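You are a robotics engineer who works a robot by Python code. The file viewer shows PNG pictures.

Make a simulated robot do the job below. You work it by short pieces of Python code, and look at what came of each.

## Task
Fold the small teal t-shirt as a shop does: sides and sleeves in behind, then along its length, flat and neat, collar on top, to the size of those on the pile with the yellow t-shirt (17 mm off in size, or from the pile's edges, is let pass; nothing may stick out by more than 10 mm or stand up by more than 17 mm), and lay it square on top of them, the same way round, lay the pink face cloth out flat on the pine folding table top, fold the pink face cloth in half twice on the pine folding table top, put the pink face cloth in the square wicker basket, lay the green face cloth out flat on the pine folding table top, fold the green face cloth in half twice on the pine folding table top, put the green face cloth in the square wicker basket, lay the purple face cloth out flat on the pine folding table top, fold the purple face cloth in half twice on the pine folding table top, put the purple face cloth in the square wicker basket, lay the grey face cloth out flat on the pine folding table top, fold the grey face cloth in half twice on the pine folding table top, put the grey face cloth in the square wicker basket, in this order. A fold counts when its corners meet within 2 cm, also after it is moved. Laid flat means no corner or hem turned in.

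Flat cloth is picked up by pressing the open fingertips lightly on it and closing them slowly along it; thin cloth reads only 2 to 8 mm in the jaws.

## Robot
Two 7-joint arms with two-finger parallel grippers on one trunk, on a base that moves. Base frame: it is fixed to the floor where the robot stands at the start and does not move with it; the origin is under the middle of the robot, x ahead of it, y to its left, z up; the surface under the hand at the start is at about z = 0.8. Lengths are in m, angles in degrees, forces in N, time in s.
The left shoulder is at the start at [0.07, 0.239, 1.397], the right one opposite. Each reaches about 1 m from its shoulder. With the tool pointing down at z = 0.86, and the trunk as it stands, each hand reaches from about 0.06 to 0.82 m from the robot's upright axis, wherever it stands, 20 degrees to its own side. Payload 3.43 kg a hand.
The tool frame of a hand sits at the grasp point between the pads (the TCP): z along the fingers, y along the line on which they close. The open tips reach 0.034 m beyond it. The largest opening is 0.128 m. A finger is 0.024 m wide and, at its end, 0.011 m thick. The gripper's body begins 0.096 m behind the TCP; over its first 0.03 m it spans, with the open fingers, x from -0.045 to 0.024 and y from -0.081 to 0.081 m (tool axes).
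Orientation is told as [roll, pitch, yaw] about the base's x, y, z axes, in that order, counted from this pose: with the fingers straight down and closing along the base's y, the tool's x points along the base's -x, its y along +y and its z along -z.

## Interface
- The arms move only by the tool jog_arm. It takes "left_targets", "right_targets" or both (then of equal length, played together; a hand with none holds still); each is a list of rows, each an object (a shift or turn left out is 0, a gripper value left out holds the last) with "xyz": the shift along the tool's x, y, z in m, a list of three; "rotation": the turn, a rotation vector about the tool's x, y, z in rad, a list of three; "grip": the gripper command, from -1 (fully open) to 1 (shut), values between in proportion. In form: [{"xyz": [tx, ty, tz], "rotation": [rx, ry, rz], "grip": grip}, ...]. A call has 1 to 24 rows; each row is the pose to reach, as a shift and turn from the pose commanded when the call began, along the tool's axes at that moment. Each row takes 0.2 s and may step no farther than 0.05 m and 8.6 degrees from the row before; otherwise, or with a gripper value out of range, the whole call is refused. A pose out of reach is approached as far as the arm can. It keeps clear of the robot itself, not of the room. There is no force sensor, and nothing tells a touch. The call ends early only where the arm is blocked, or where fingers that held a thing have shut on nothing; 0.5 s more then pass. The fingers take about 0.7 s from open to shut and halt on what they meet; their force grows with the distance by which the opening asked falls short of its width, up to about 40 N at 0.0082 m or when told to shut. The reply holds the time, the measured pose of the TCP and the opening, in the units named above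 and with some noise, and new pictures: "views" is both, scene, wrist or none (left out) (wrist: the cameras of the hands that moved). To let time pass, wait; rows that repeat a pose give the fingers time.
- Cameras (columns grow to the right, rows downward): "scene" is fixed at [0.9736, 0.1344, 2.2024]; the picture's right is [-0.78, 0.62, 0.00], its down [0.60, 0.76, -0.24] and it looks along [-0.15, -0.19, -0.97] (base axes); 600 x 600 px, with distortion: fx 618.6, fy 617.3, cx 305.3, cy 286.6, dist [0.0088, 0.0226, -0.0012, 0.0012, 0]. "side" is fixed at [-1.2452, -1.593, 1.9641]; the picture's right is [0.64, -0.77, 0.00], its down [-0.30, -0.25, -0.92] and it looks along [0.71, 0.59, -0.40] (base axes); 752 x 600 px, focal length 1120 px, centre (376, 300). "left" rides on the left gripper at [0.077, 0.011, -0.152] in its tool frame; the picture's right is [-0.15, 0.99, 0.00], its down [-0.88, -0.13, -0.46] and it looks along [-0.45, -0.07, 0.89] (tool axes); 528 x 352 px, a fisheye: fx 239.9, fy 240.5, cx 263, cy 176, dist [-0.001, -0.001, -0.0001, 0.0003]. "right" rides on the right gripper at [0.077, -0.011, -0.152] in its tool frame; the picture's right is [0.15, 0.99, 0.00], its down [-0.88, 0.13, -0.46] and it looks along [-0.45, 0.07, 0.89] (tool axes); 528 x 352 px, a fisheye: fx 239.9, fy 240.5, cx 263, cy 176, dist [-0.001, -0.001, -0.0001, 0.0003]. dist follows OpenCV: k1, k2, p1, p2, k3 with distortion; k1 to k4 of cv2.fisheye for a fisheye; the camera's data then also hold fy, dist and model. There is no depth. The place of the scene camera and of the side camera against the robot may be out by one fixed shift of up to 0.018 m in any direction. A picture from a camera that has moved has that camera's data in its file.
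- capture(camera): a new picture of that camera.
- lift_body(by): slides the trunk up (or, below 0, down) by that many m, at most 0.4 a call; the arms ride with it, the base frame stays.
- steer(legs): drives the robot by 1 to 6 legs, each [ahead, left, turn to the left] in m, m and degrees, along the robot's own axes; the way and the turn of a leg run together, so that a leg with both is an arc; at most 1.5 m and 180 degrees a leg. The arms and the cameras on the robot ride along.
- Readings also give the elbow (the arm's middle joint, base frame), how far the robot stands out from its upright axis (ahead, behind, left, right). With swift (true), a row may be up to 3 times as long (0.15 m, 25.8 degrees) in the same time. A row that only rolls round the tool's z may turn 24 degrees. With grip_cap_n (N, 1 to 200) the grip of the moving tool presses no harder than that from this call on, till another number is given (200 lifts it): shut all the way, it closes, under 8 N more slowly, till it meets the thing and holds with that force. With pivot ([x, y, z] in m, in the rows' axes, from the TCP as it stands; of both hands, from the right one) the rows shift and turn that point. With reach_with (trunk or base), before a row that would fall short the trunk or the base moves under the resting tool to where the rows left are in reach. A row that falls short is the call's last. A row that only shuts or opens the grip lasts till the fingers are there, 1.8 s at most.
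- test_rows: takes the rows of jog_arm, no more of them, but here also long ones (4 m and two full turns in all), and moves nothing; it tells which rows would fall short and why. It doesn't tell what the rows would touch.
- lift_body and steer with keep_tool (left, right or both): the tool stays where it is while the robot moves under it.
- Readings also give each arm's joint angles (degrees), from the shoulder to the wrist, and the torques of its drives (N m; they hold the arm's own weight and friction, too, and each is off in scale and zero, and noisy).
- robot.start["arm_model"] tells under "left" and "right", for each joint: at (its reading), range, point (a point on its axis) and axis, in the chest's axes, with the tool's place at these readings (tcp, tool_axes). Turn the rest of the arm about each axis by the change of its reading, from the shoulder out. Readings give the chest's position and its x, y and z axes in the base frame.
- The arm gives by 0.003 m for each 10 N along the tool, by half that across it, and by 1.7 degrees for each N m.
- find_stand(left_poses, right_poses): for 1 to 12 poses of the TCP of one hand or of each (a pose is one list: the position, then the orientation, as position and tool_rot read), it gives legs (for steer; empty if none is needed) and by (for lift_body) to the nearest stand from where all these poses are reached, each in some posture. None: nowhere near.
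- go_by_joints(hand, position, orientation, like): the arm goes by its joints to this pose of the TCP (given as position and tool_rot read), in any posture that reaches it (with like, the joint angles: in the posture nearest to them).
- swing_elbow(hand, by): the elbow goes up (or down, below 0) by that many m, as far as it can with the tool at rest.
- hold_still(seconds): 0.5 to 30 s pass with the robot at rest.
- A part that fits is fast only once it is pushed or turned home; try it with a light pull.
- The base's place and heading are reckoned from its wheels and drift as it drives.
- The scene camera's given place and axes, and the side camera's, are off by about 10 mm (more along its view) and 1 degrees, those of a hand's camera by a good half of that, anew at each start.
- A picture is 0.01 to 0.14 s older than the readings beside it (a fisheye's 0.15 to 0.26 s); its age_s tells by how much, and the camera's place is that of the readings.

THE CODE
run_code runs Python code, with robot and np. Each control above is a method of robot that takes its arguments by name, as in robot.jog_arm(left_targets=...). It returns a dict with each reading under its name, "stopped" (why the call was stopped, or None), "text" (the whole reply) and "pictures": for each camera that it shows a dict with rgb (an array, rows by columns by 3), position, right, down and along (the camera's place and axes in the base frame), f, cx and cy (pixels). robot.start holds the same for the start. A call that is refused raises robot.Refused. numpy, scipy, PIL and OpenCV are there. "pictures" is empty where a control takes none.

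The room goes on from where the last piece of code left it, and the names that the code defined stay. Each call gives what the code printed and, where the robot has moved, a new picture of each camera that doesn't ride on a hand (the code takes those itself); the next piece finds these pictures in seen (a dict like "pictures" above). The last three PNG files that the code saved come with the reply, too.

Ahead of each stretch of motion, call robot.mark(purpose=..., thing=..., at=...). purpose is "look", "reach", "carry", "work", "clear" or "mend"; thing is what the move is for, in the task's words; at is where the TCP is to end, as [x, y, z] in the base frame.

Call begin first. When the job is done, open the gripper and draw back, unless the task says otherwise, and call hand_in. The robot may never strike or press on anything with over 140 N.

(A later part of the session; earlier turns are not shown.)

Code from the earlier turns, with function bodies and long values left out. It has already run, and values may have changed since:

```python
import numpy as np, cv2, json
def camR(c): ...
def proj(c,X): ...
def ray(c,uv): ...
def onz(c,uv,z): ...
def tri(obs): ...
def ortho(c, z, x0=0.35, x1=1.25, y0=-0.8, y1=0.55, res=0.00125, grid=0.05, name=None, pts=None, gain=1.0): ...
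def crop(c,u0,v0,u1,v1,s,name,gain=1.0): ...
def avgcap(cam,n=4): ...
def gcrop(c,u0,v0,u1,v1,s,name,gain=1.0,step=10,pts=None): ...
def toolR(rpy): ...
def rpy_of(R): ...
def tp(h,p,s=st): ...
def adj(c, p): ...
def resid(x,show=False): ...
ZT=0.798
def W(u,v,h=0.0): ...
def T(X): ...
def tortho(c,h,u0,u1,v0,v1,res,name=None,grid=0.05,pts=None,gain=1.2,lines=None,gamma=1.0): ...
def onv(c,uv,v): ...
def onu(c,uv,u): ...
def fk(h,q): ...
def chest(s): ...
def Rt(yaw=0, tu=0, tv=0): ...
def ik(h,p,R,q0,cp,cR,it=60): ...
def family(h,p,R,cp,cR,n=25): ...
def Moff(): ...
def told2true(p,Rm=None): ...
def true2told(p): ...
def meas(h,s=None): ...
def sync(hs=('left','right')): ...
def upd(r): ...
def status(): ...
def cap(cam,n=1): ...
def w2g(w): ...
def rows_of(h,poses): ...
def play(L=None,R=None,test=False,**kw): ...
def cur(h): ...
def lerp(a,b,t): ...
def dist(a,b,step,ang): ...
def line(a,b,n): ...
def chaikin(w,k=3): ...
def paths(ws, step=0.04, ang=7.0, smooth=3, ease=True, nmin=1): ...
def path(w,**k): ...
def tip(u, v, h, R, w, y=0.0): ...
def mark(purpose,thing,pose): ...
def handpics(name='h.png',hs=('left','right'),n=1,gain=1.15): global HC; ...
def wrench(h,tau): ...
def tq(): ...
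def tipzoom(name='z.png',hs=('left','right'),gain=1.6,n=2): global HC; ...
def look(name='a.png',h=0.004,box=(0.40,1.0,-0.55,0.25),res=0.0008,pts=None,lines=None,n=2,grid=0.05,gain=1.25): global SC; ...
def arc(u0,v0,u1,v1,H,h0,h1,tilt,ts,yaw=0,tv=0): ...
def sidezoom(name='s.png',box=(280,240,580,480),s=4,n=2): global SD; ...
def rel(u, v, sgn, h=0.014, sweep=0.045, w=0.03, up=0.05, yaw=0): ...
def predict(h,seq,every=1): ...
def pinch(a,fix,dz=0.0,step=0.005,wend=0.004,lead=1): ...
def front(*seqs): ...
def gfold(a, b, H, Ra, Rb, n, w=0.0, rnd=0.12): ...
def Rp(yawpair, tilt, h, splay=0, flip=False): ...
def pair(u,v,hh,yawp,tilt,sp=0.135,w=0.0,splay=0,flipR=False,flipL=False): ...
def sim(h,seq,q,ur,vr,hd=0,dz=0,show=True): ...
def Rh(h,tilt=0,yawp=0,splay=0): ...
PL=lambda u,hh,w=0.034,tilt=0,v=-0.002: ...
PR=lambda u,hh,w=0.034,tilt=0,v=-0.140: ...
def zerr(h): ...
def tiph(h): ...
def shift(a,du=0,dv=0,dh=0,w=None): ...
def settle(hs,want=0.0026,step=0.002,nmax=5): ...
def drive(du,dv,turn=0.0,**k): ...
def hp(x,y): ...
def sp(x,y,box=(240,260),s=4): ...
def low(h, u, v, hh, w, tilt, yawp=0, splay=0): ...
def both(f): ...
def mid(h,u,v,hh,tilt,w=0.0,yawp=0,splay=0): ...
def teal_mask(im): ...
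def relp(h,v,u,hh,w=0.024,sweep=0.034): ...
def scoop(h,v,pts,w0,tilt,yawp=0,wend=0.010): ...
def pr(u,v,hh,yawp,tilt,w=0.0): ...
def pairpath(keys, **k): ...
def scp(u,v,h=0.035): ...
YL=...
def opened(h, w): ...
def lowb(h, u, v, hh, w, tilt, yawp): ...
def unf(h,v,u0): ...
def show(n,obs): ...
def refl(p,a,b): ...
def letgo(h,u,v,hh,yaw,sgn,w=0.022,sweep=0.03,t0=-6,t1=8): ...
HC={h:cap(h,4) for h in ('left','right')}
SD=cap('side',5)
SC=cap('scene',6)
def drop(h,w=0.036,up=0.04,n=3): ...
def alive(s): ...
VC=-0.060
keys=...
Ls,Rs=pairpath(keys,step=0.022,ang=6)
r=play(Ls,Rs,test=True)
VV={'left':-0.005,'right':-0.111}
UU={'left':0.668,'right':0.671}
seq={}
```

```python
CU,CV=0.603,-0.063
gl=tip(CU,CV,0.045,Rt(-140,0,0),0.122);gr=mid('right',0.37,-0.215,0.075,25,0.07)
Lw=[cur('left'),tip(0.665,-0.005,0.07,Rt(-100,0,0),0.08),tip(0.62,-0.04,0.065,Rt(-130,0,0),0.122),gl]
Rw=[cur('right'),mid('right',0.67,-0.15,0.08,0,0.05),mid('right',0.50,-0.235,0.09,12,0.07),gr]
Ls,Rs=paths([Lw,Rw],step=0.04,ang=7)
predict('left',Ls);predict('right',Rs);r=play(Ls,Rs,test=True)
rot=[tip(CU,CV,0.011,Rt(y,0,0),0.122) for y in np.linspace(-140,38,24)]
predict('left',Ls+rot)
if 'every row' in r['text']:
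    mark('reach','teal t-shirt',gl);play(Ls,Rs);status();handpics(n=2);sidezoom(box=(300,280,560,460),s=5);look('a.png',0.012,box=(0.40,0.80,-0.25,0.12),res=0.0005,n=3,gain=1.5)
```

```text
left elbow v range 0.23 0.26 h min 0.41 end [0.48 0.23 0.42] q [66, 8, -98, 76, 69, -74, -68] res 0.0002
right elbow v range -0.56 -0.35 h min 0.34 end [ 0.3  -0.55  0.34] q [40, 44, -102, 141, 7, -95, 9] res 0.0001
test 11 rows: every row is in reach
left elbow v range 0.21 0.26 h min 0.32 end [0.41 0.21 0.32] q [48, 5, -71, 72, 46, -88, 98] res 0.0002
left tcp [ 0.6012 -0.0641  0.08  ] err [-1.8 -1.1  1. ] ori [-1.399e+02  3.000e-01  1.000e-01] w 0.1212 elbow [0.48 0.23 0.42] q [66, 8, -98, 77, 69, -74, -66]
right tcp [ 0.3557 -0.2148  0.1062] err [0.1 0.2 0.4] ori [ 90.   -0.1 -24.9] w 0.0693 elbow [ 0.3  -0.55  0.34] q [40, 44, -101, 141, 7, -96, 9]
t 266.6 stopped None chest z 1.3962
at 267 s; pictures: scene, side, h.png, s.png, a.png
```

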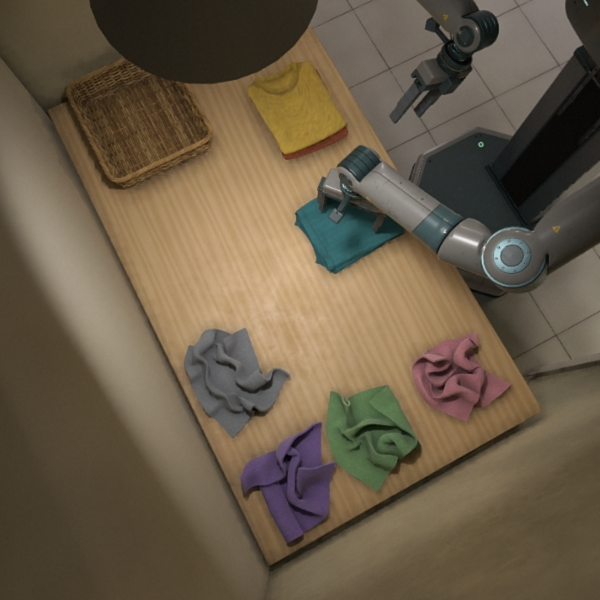

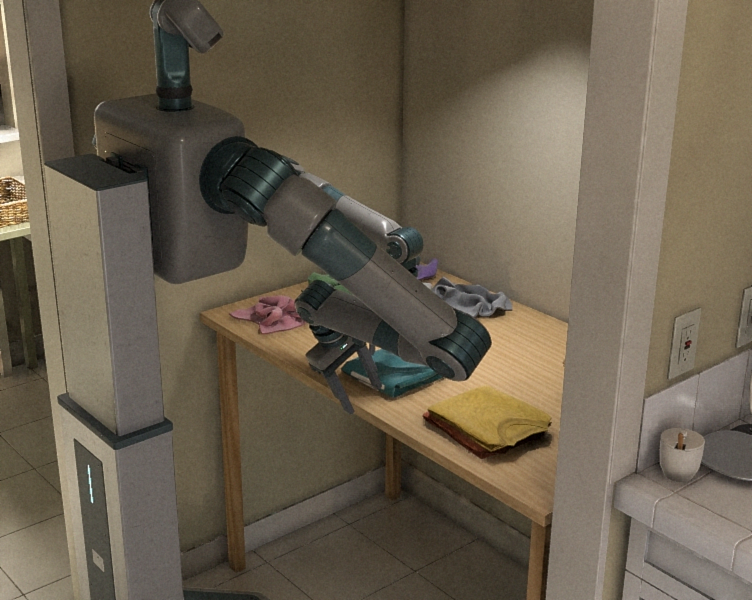

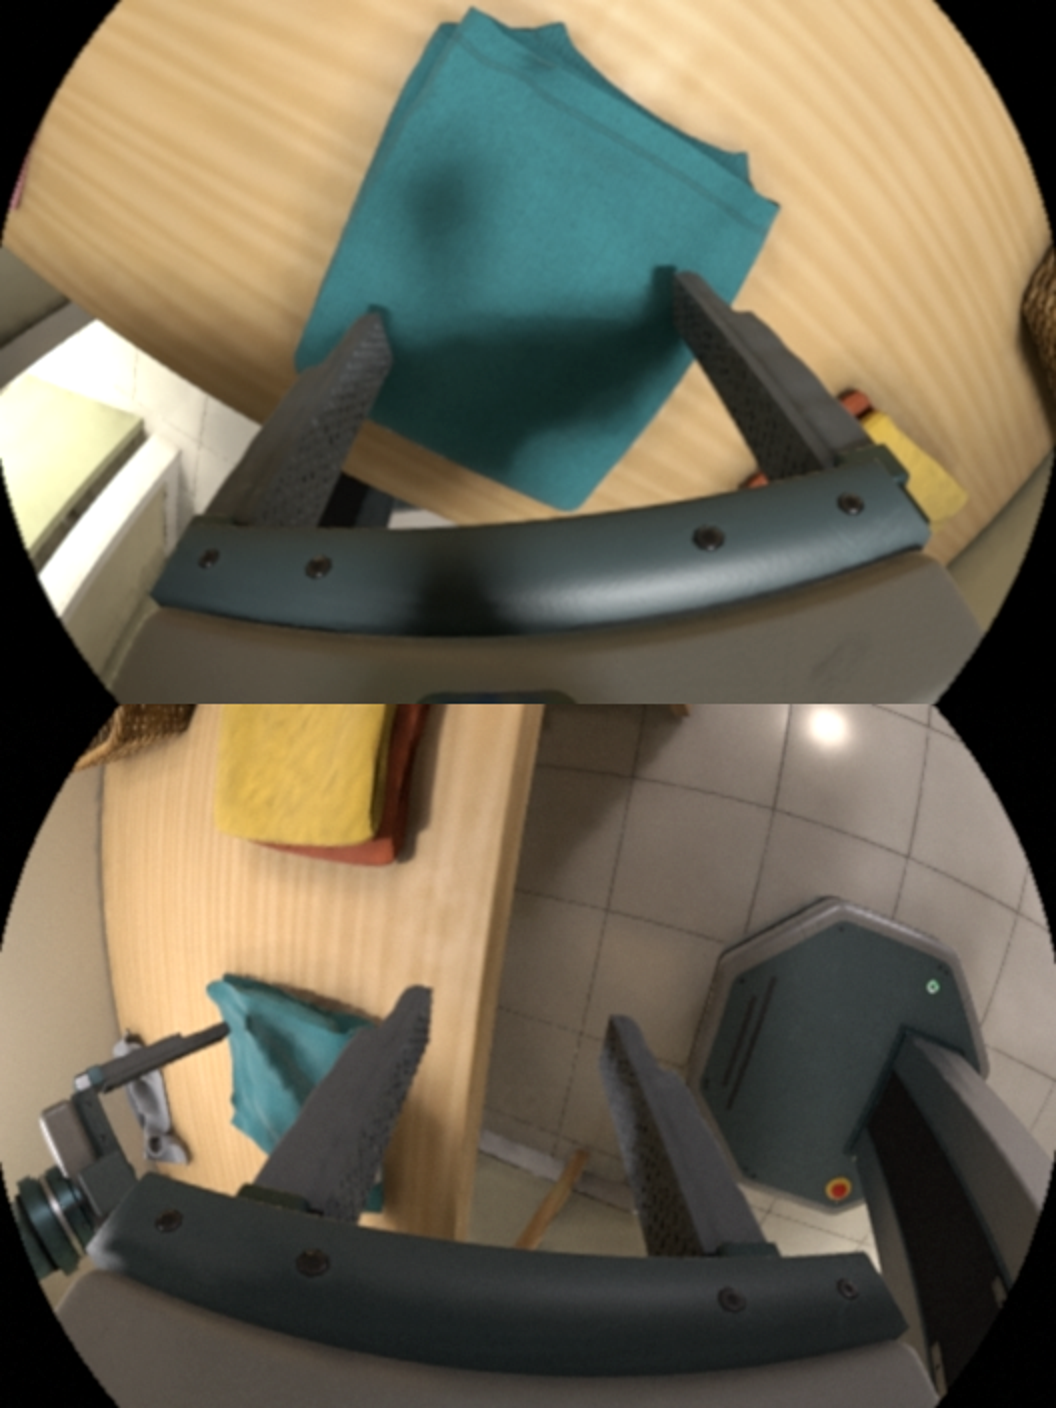

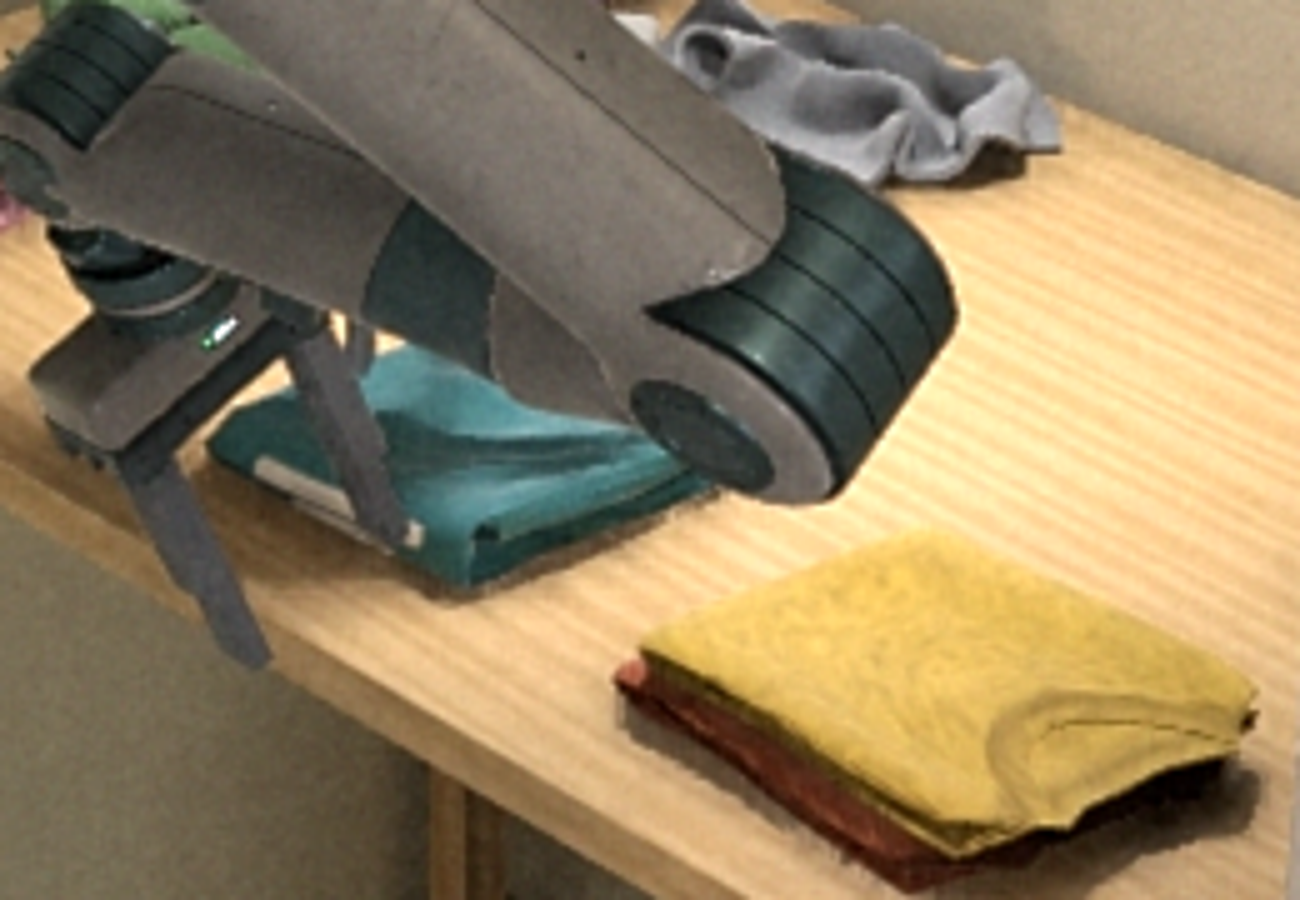

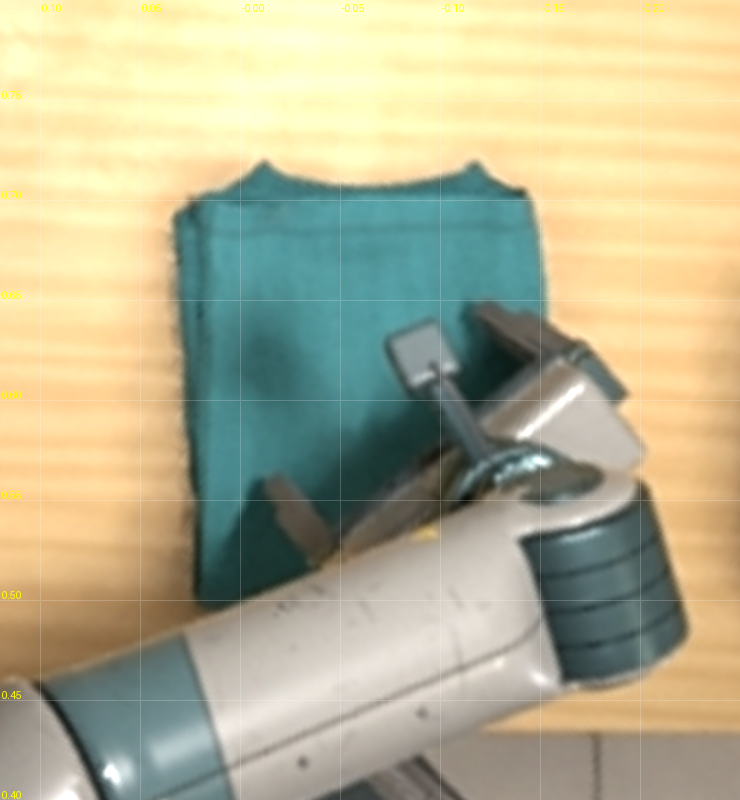

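```python
P=lambda y,u=CU,v=CV,h=0.0105:tip(u,v,h,Rt(y,0,0),0.122)
mark('work','teal t-shirt',P(-140))
play(line(cur('left'),P(-140,h=0.018),2)+[P(-140,h=0.013),P(-140)]);print(tiph('left'),zerr('left'));status()
ys=-140+np.cumsum([3,6]+[8]*6+[3])
play([P(y) for y in ys]);print(tiph('left'),zerr('left'));status();handpics(n=2);look('a.png',0.012,box=(0.40,0.80,-0.25,0.12),res=0.0005,n=2,gain=1.5)
```

```text
0.012800207139635034 0.0022999999999999687
left tcp [ 0.6013 -0.0637  0.0468] err [-1.7 -0.7  2.3] ori [-1.4e+02  1.0e-01 -2.0e-01] w 0.1212 elbow [0.47 0.23 0.4 ] q [64, 7, -99, 73, 67, -72, -68]
right tcp [ 0.3553 -0.2146  0.1062] err [-0.3  0.4  0.4] ori [ 90.1  -0.1 -24.9] w 0.0693 elbow [ 0.3  -0.55  0.34] q [40, 44, -101, 141, 7, -96, 9]
t 267.7 stopped None chest z 1.3963
0.01220051784782572 0.0016999999999999238
left tcp [ 0.6016 -0.0637  0.0462] err [-1.4 -0.7  1.7] ori [-80.1   0.3   0.1] w 0.1212 elbow [0.46 0.23 0.38] q [60, 7, -92, 73, 62, -76, -11]
right tcp [ 0.3552 -0.215   0.1062] err [-0.4  0.   0.4] ori [ 90.1  -0.1 -24.9] w 0.0693 elbow [ 0.3  -0.55  0.34] q [40, 44, -101, 141, 7, -96, 9]
t 270.2 stopped None chest z 1.3954
at 271 s; pictures: scene, side, h.png, a.png
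```

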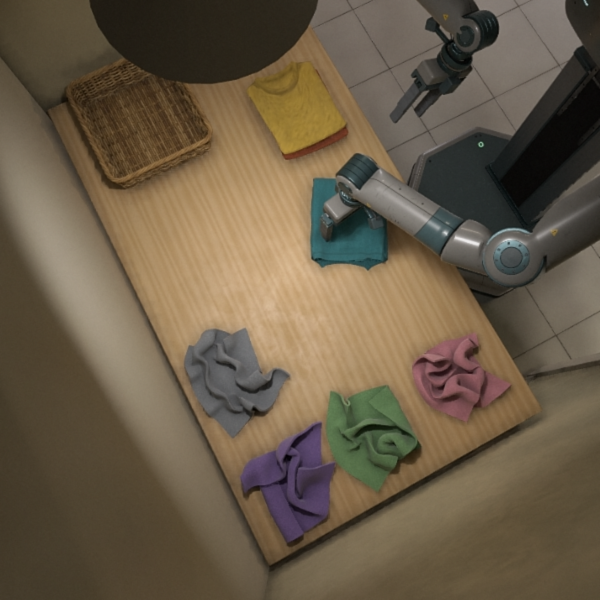

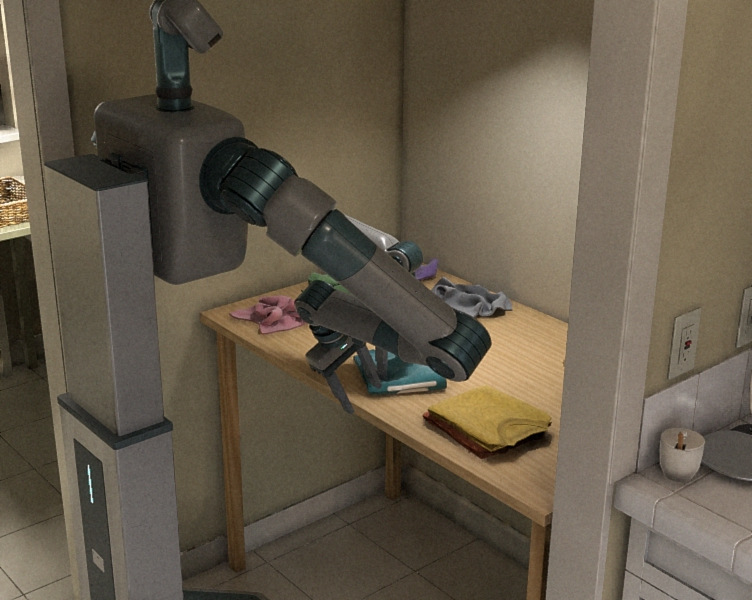

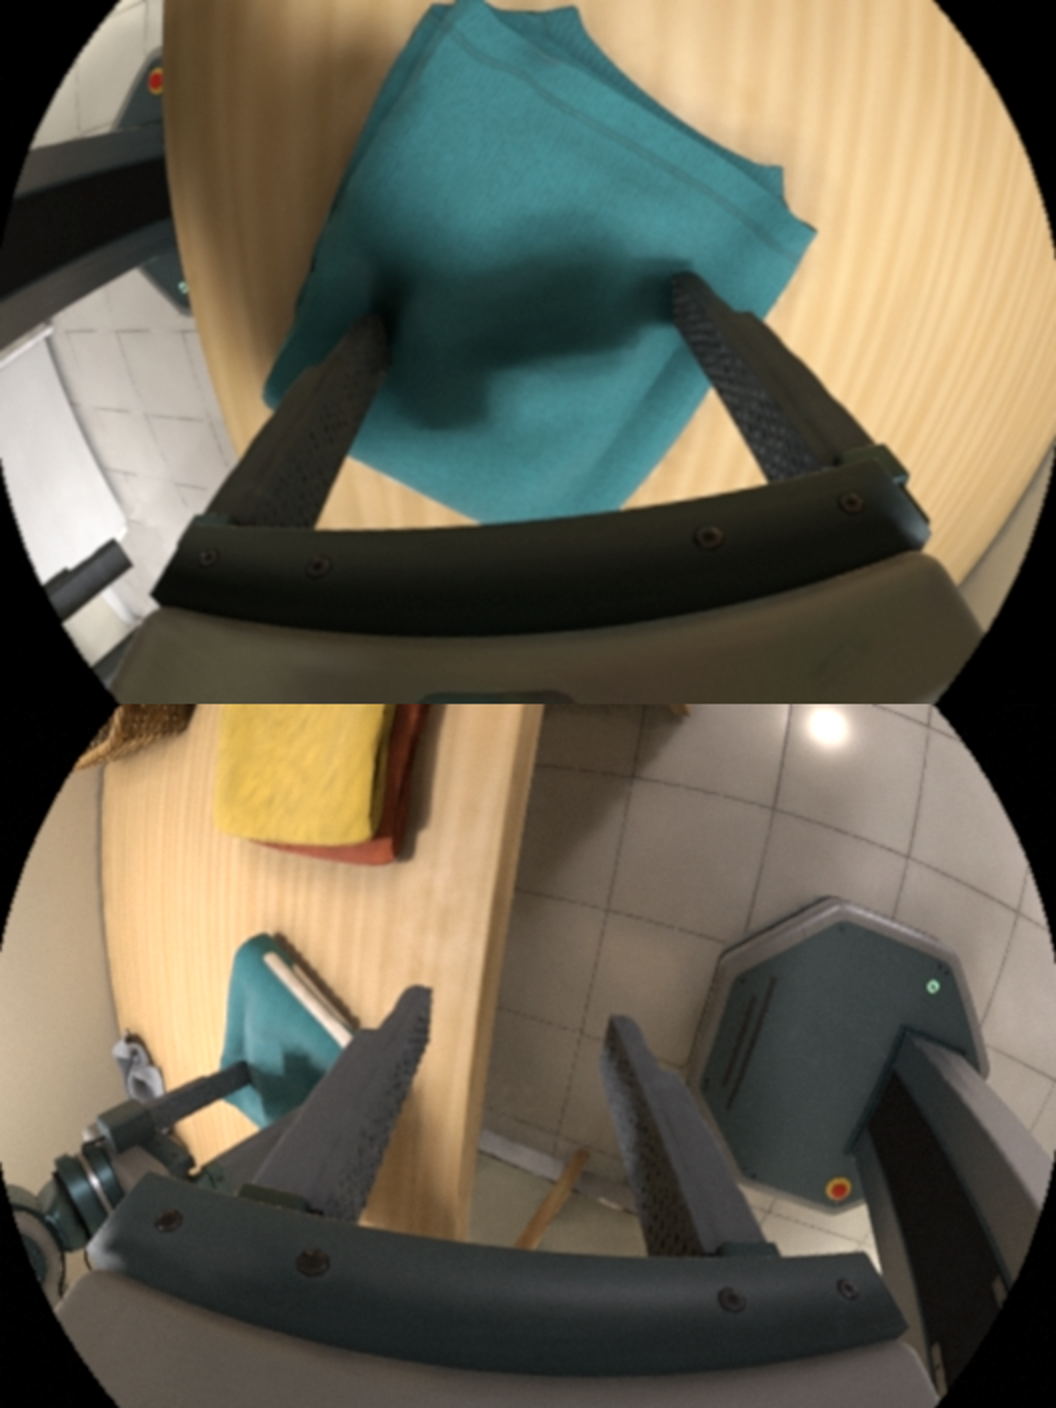

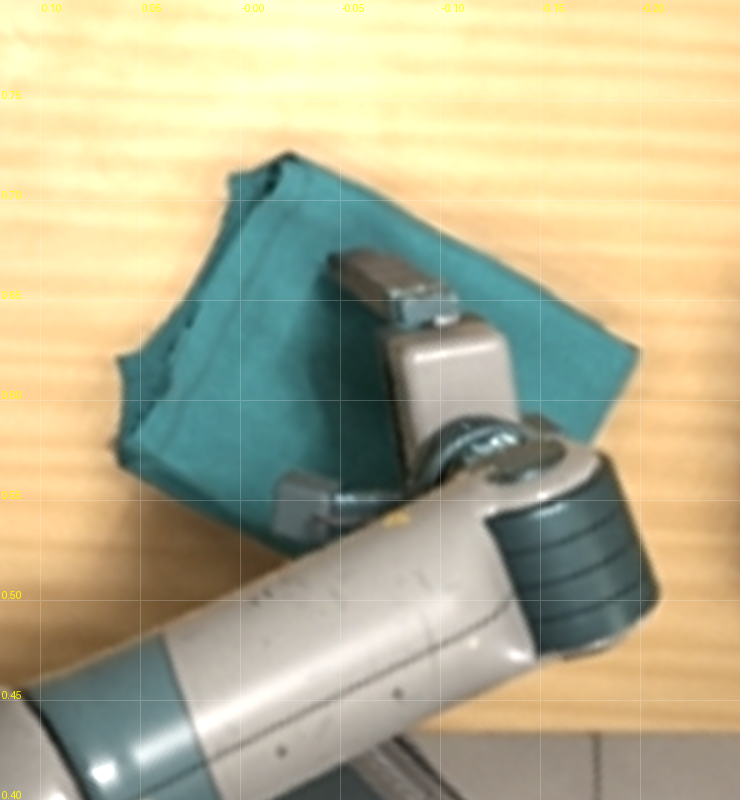

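```python
Lw=[P(-80),P(-30,0.595,-0.062),P(10,0.575,-0.061),P(38,0.53,-0.060),P(38,0.502,-0.060)]
Ls=path(Lw,step=0.02,ang=8);predict('left',Ls);r=play(Ls,test=True)
if 'every row' in r['text']:
    mark('work','teal t-shirt',Ls[-1]);play(Ls);print(tiph('left'),zerr('left'));status();handpics(n=2);look('a.png',0.012,box=(0.34,0.70,-0.25,0.12),res=0.0005,n=2,gain=1.5);sidezoom(box=(290,330,450,440),s=7)
```

```text
left elbow v range 0.23 0.25 h min 0.28 end [0.37 0.25 0.28] q [41, 11, -74, 91, 42, -94, 110] res 0.0002
test 17 rows: every row is in reach
0.012300258924267893 0.0018000000000000238
left tcp [ 0.5007 -0.0606  0.0463] err [-1.3 -0.6  1.8] ori [37.8 -0.1 -0.2] w 0.1212 elbow [0.37 0.26 0.28] q [41, 11, -74, 93, 42, -94, 110]
right tcp [ 0.3553 -0.2149  0.1062] err [-0.3  0.1  0.4] ori [ 90.1  -0.1 -24.9] w 0.0693 elbow [ 0.3  -0.55  0.34] q [40, 44, -101, 141, 7, -96, 9]
t 275.0 stopped None chest z 1.3955
at 275 s; pictures: scene, side, h.png, a.png, s.png
```

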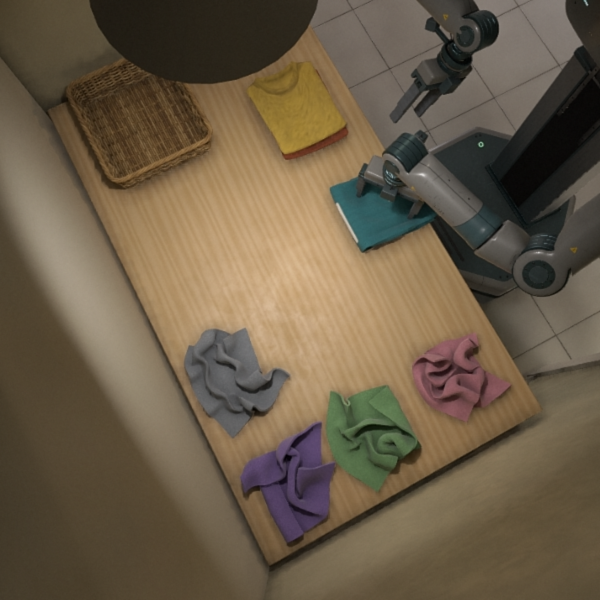

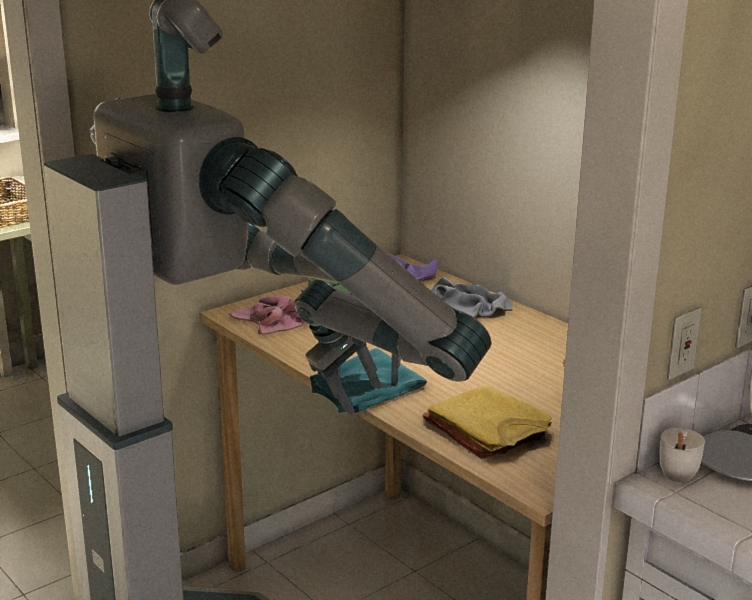

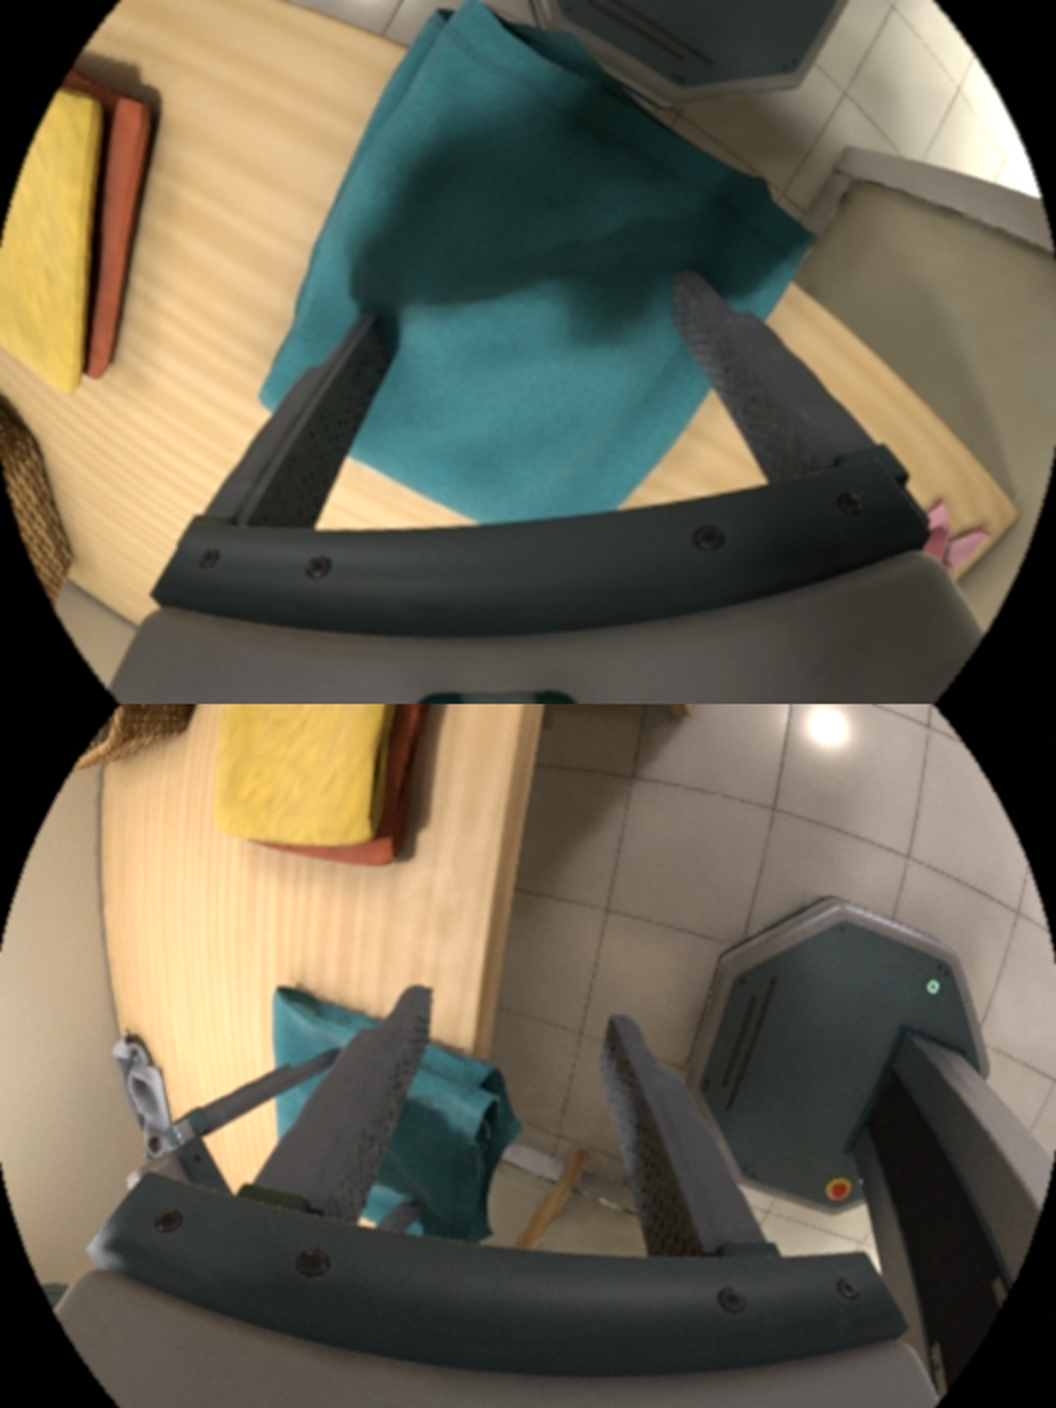

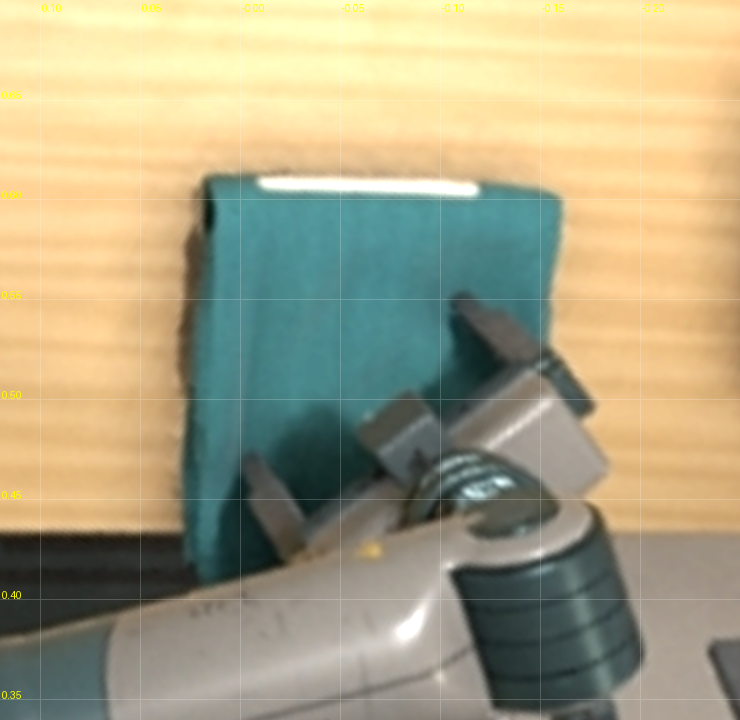

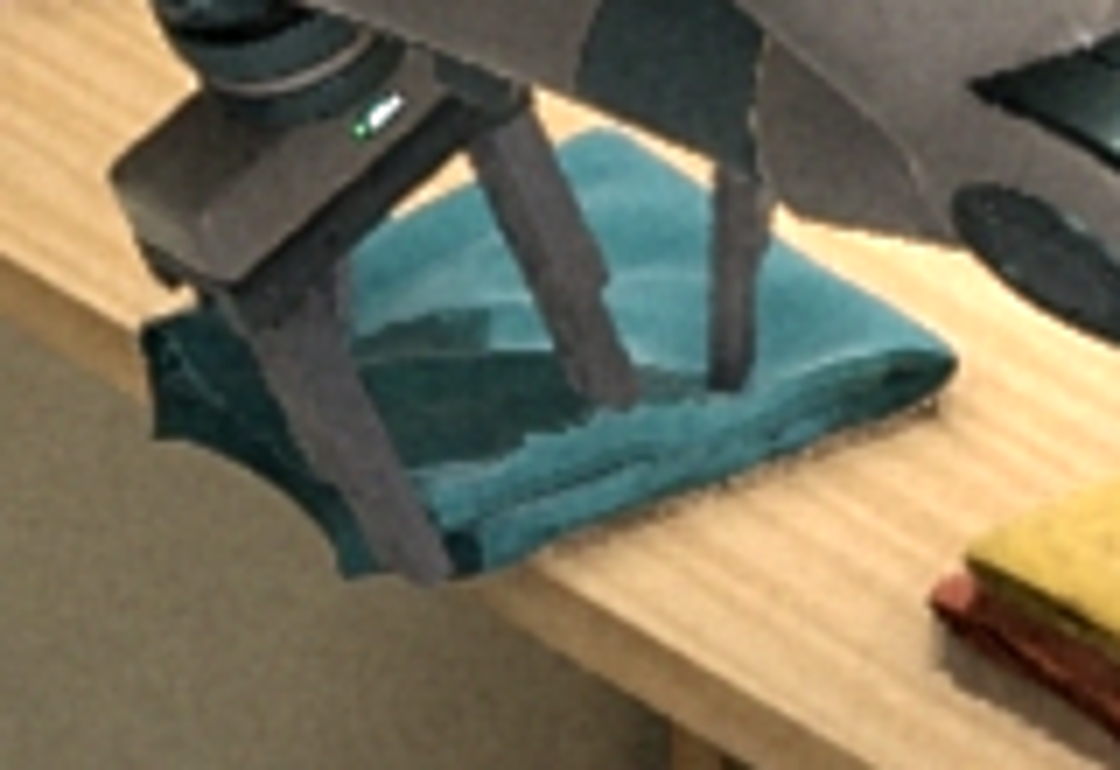

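```python
L5=HC['left'];R5=HC['right'];B=(290,330)
show('collar tip R',[(L5,hp(578,32)),(R5,hp(521,1128))])
show('collar tip R S',[(SD,sp(343,578,B,7)),(R5,hp(521,1128))])
show('collar tip L S',[(SD,sp(155,438,B,7)),(L5,hp(766,178))])
show('collar tip L',[(L5,hp(766,178)),(R5,hp(490,1238))])
show('shoulder R',[(L5,hp(440,9)),(R5,hp(499,1068))])
show('hem R',[(L5,hp(475,1)),(R5,hp(493,1103))])
show('hem L',[(L5,hp(813,233)),(SD,sp(143,330,B,7))])
show('fold R',[(L5,hp(261,398)),(R5,hp(276,987))])
tortho(L5,0.012,0.36,0.64,-0.20,0.08,0.0004,'l.png',grid=0.02,gain=1.6)
gcrop(R5,195,160,285,280,8,'r.png',1.9,10)
```

```text
collar tip R [ 0.3899 -0.1006 -0.0185] [0.002 0.002]
collar tip R S [ 0.3884 -0.1084 -0.0099] [0. 0.]
collar tip L S [ 0.3972  0.0018 -0.008 ] [0.0009 0.0009]
collar tip L [ 0.3961  0.0025 -0.0061] [0.001 0.001]
shoulder R [ 0.4078 -0.1507 -0.0024] [0.0006 0.0006]
hem R [ 0.4014 -0.1362  0.0139] [0.001 0.001]
hem L [0.4067 0.0197 0.0208] [0.0007 0.0007]
fold R [ 0.6035 -0.1561  0.0124] [0.0003 0.0003]
at 275 s; pictures: l.png, r.png
```

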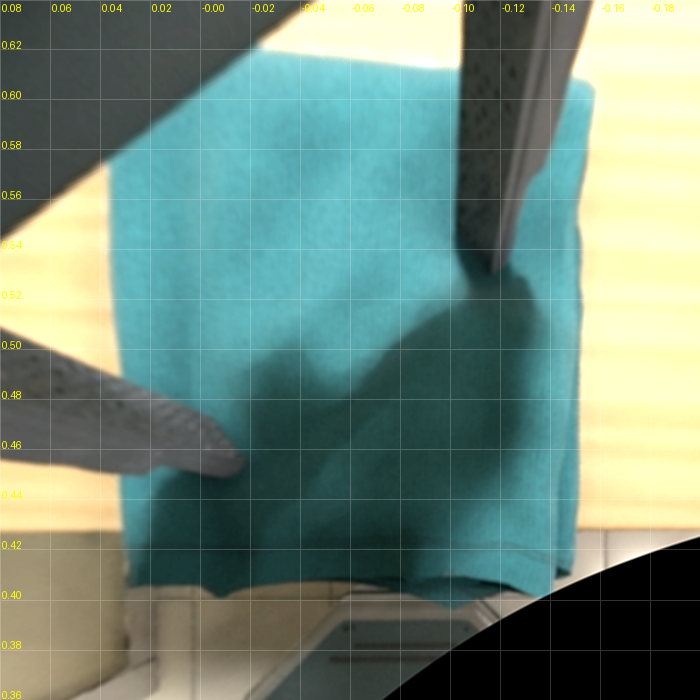

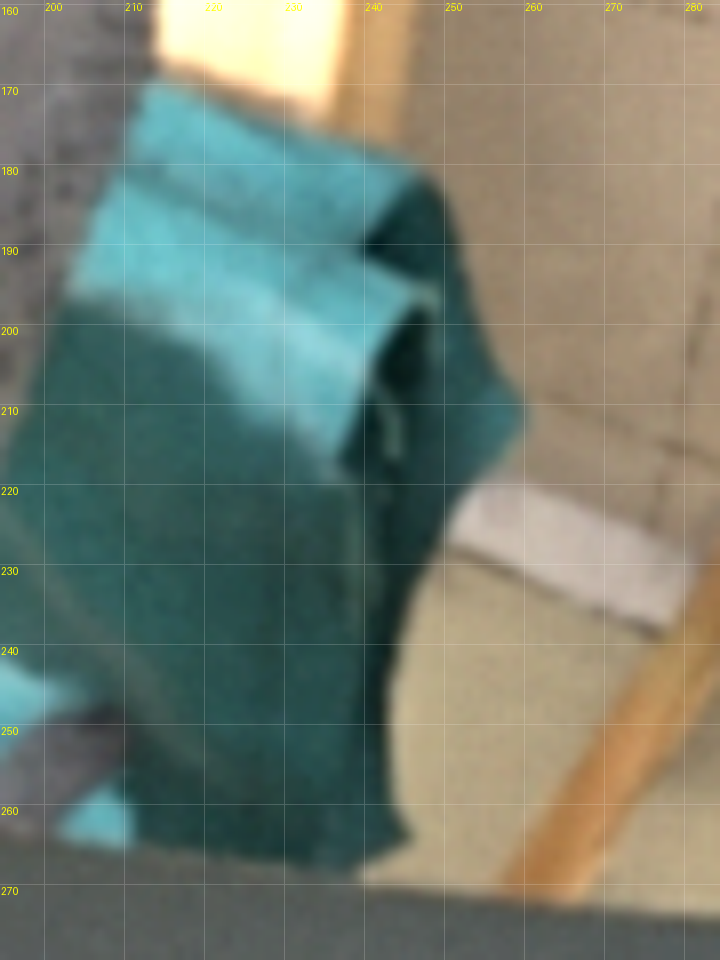

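```python
play(line(cur('left'),P(40.8,0.497,-0.060),3))
VV={'left':-0.003,'right':-0.124};TL=58
Lw=[cur('left'),P(40.8,0.497,-0.060,0.06),tip(0.45,0.0,0.085,Rt(-20,0,-5),0.11),mid('left',0.385,0.01,0.06,32,0.105),low('left',0.345,VV['left'],-0.005,0.105,48)]
Rw=[cur('right'),cur('right'),mid('right',0.368,-0.205,0.07,27,0.08),mid('right',0.375,-0.16,0.055,35,0.105),low('right',0.345,VV['right'],-0.005,0.105,48)]
Lw+=[low('left',0.365,VV['left'],-0.05,0.105,TL),low('left',0.4205,VV['left'],-0.05,0.105,TL)]
Rw+=[low('right',0.365,VV['right'],-0.05,0.105,TL),low('right',0.4205,VV['right'],-0.05,0.105,TL)]
Ls,Rs=paths([Lw,Rw],step=0.035,ang=7.8,smooth=2)
predict('left',Ls);predict('right',Rs);r=play(Ls,Rs,test=True)
print([T(p+R@np.array([0,-w/2,0.034])).round(3).tolist() for p,R,w in Ls[::2]])
print([T(p+R@np.array([0,w/2,0.034])).round(3).tolist() for p,R,w in Ls[::2]])
```

```text
left elbow v range 0.21 0.32 h min 0.28 end [0.41 0.22 0.31] q [52, 5, -140, 105, -8, -107, 47] res 0.0
right elbow v range -0.55 -0.43 h min 0.24 end [ 0.29 -0.43  0.25] q [32, 26, -112, 109, -33, -95, 21] res 0.0002
test 24 rows: every row is in reach
[[0.537, -0.106, 0.028], [0.515, -0.1, 0.063], [0.489, -0.089, 0.071], [0.461, -0.075, 0.075], [0.435, -0.06, 0.075], [0.41, -0.045, 0.07], [0.388, -0.031, 0.062], [0.369, -0.018, 0.051], [0.354, -0.005, 0.039], [0.343, 0.004, 0.023], [0.35, -0.002, -0.015], [0.403, -0.003, -0.05]]
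[[0.457, -0.014, 0.028], [0.459, 0.006, 0.062], [0.462, 0.025, 0.072], [0.466, 0.039, 0.078], [0.467, 0.046, 0.082], [0.466, 0.047, 0.085], [0.463, 0.043, 0.087], [0.455, 0.034, 0.088], [0.444, 0.023, 0.088], [0.429, 0.008, 0.084], [0.417, -0.002, 0.065], [0.459, -0.003, 0.039]]
at 276 s; pictures: scene, side
```

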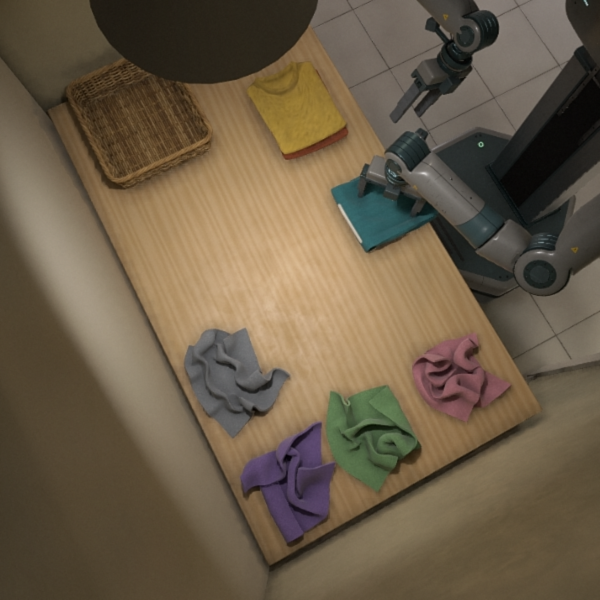

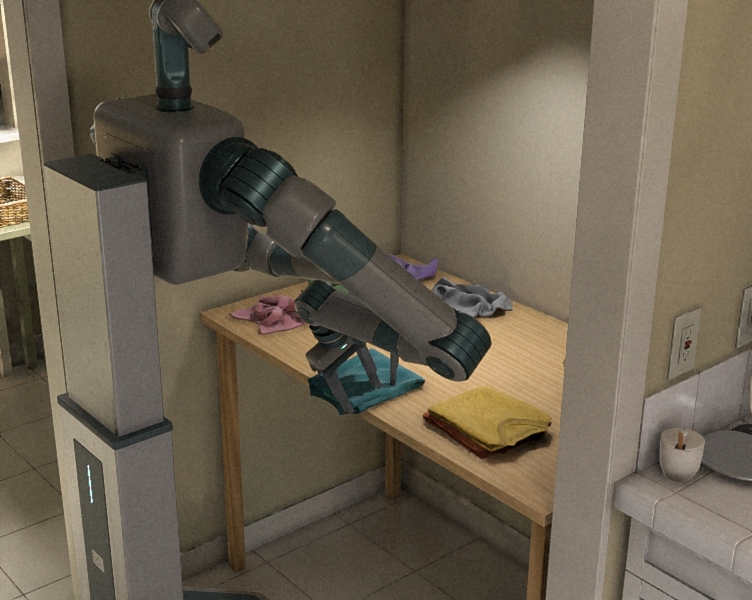

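```python
mark('reach','teal t-shirt',low('left',0.42,VV['left'],0.004,0.01,TL))
rest=(Ls[-2:],Rs[-2:]);play(Ls[:-2],Rs[:-2]);status();handpics(n=3);look('a.png',0.012,box=(0.34,0.70,-0.25,0.12),res=0.0005,n=3,gain=1.5)
```

```text
left tcp [ 0.369  -0.003   0.0188] err [-0.6  0.   0.6] ori [-90.    0.  -56.8] w 0.1064 elbow [0.37 0.24 0.28] q [44, 8, -135, 109, -16, -112, 40]
right tcp [ 0.3704 -0.124   0.0189] err [0.8 0.  0.7] ori [ 90.2   0.1 -56.7] w 0.1053 elbow [ 0.27 -0.43  0.24] q [29, 26, -114, 114, -36, -100, 20]
t 282.0 stopped None chest z 1.3956
at 282 s; pictures: scene, side, h.png, a.png
```

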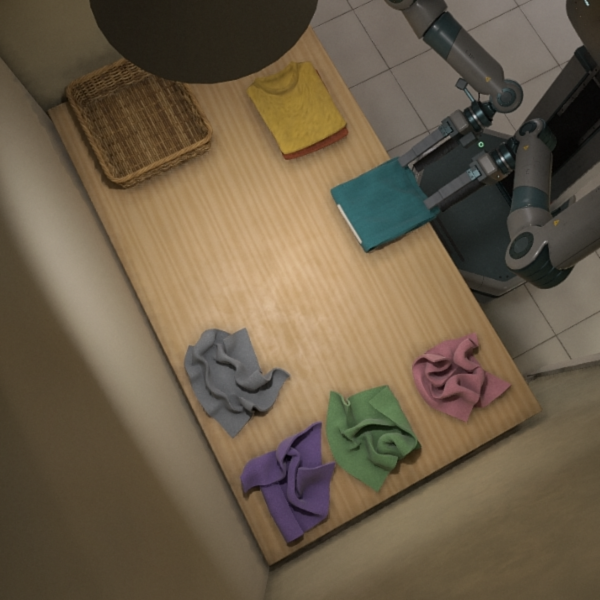

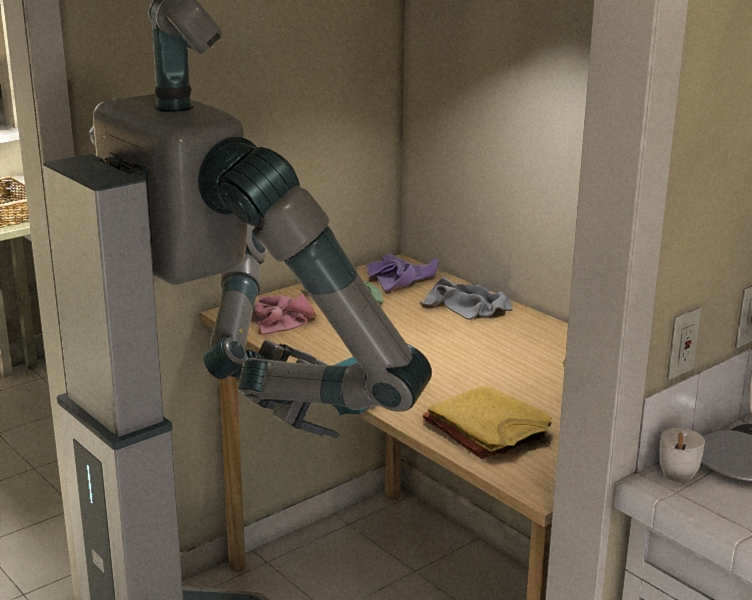

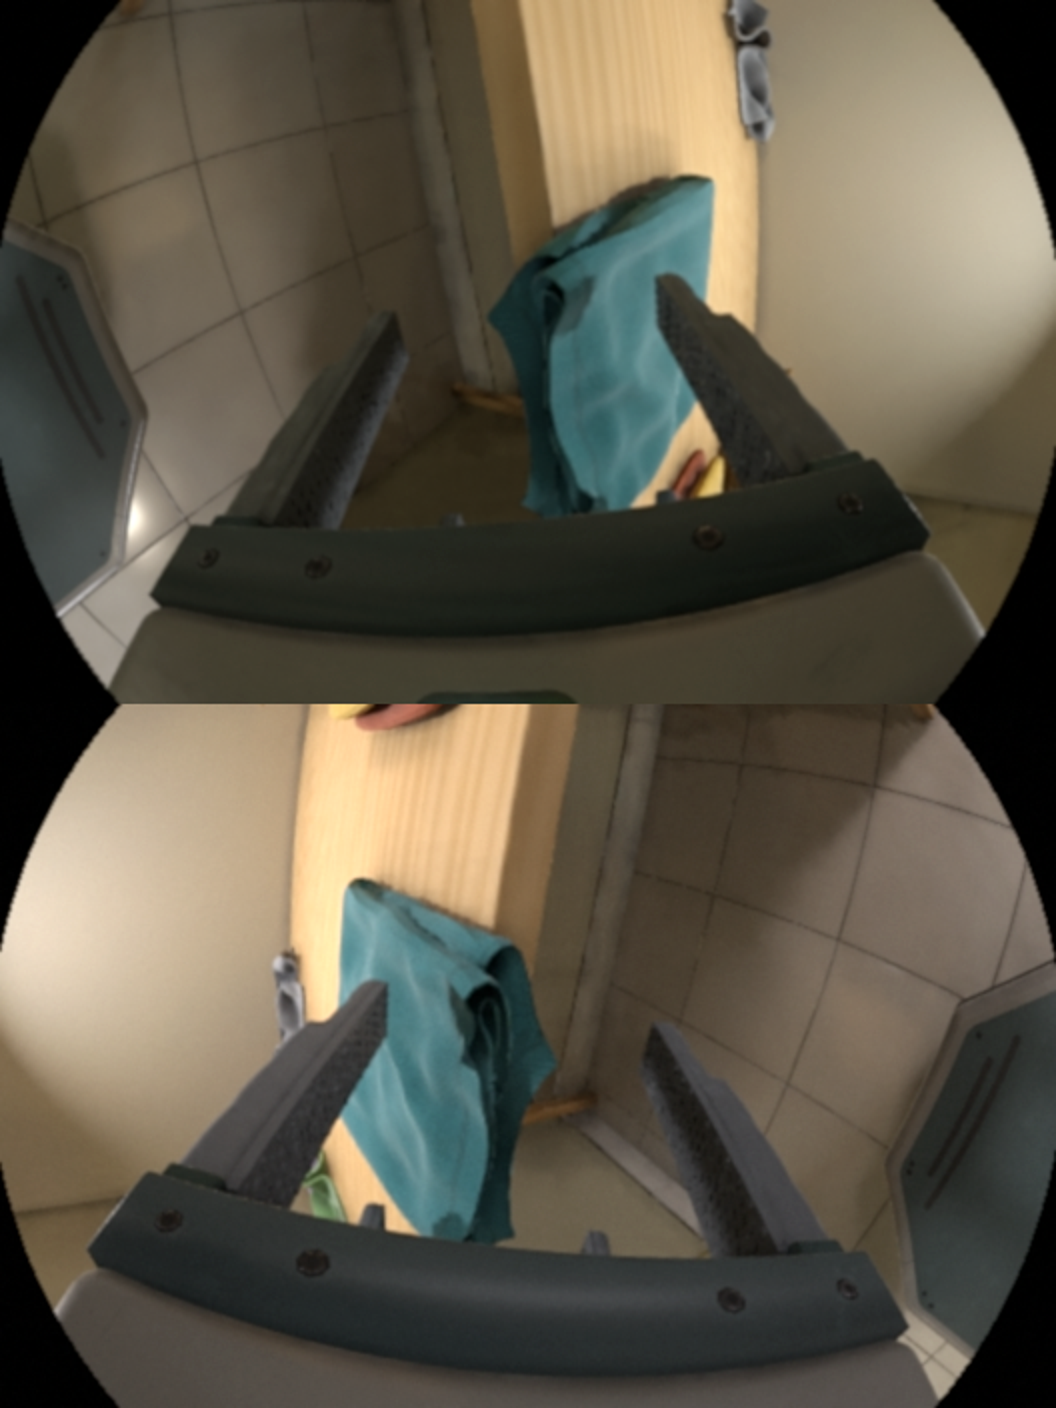

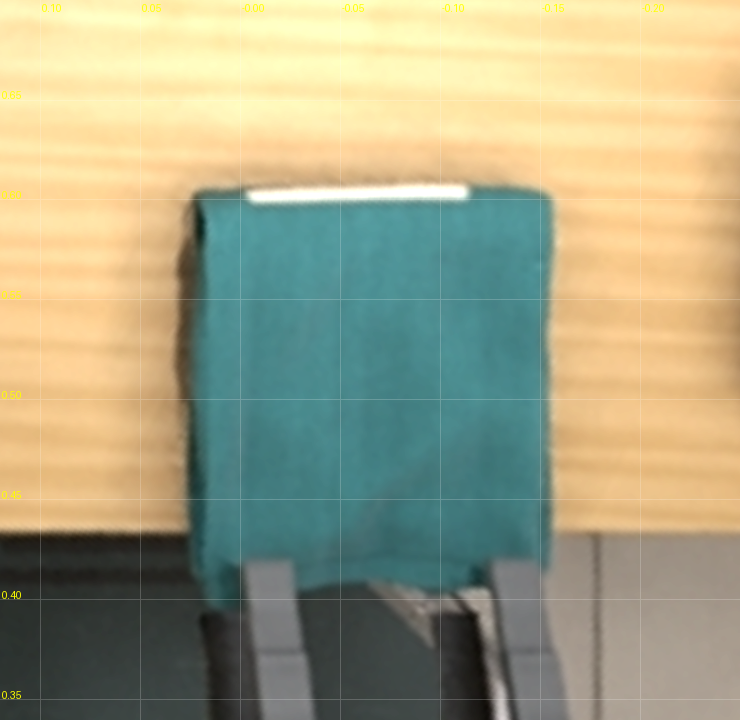

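```python
L6=HC['left'];R6=HC['right']
show('collar tip L',[(L6,hp(489,318)),(R6,hp(513,1237))])
show('collar tip R',[(L6,hp(525,507)),(R6,hp(556,1066))])
show('shoulder L',[(L6,hp(527,262)),(SC,scp(0.403,0.024,0.012))])
show('shoulder R',[(R6,hp(514,945)),(SC,scp(0.412,-0.155,0.012))])
show('hem L',[(L6,hp(548,279)),(SC,scp(0.394,0.014,0.012))])
for px in [(514,945),(490,984),(470,995)]: print(px,[T(onz(R6,hp(*px),ZT+h)[0])[:2].round(3).tolist() for h in (0,0.01,0.02)])
for px in [(527,262),(548,279),(565,290)]: print(px,[T(onz(L6,hp(*px),ZT+h)[0])[:2].round(3).tolist() for h in (0,0.01,0.02)])
SC=cap('scene',8);tortho(SC,0.033,0.44,0.72,-0.54,-0.22,0.0003,'p.png',grid=0.02,gain=1.7,lines=[YL] if np.ndim(YL)==2 else YL)
print(np.array(YL).round(3))
```

```text
collar tip L [ 0.3906 -0.0029 -0.0152] [0. 0.]
collar tip R [ 0.3876 -0.1112 -0.0152] [0.0006 0.0006]
shoulder L [0.399  0.0208 0.0022] [0.0013 0.0013]
shoulder R [ 0.4074 -0.1576  0.0008] [0.0012 0.0012]
hem L [0.3948 0.0145 0.0139] [0.0001 0.0001]
(514, 945) [[0.408, -0.156], [0.393, -0.161], [0.378, -0.165]]
(490, 984) [[0.421, -0.135], [0.405, -0.142], [0.389, -0.148]]
(470, 995) [[0.437, -0.124], [0.419, -0.132], [0.402, -0.139]]
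(527, 262) [[0.402, 0.018], [0.388, 0.023], [0.375, 0.028]]
(548, 279) [[0.416, 0.006], [0.401, 0.012], [0.385, 0.018]]
(565, 290) [[0.428, -0.004], [0.412, 0.003], [0.396, 0.01]]
[[[ 0.492 -0.275]
  [ 0.484 -0.468]
  [ 0.524 -0.493]
  [ 0.626 -0.495]
  [ 0.66  -0.478]
  [ 0.663 -0.284]
  [ 0.492 -0.275]]]
at 282 s; pictures: p.png
```

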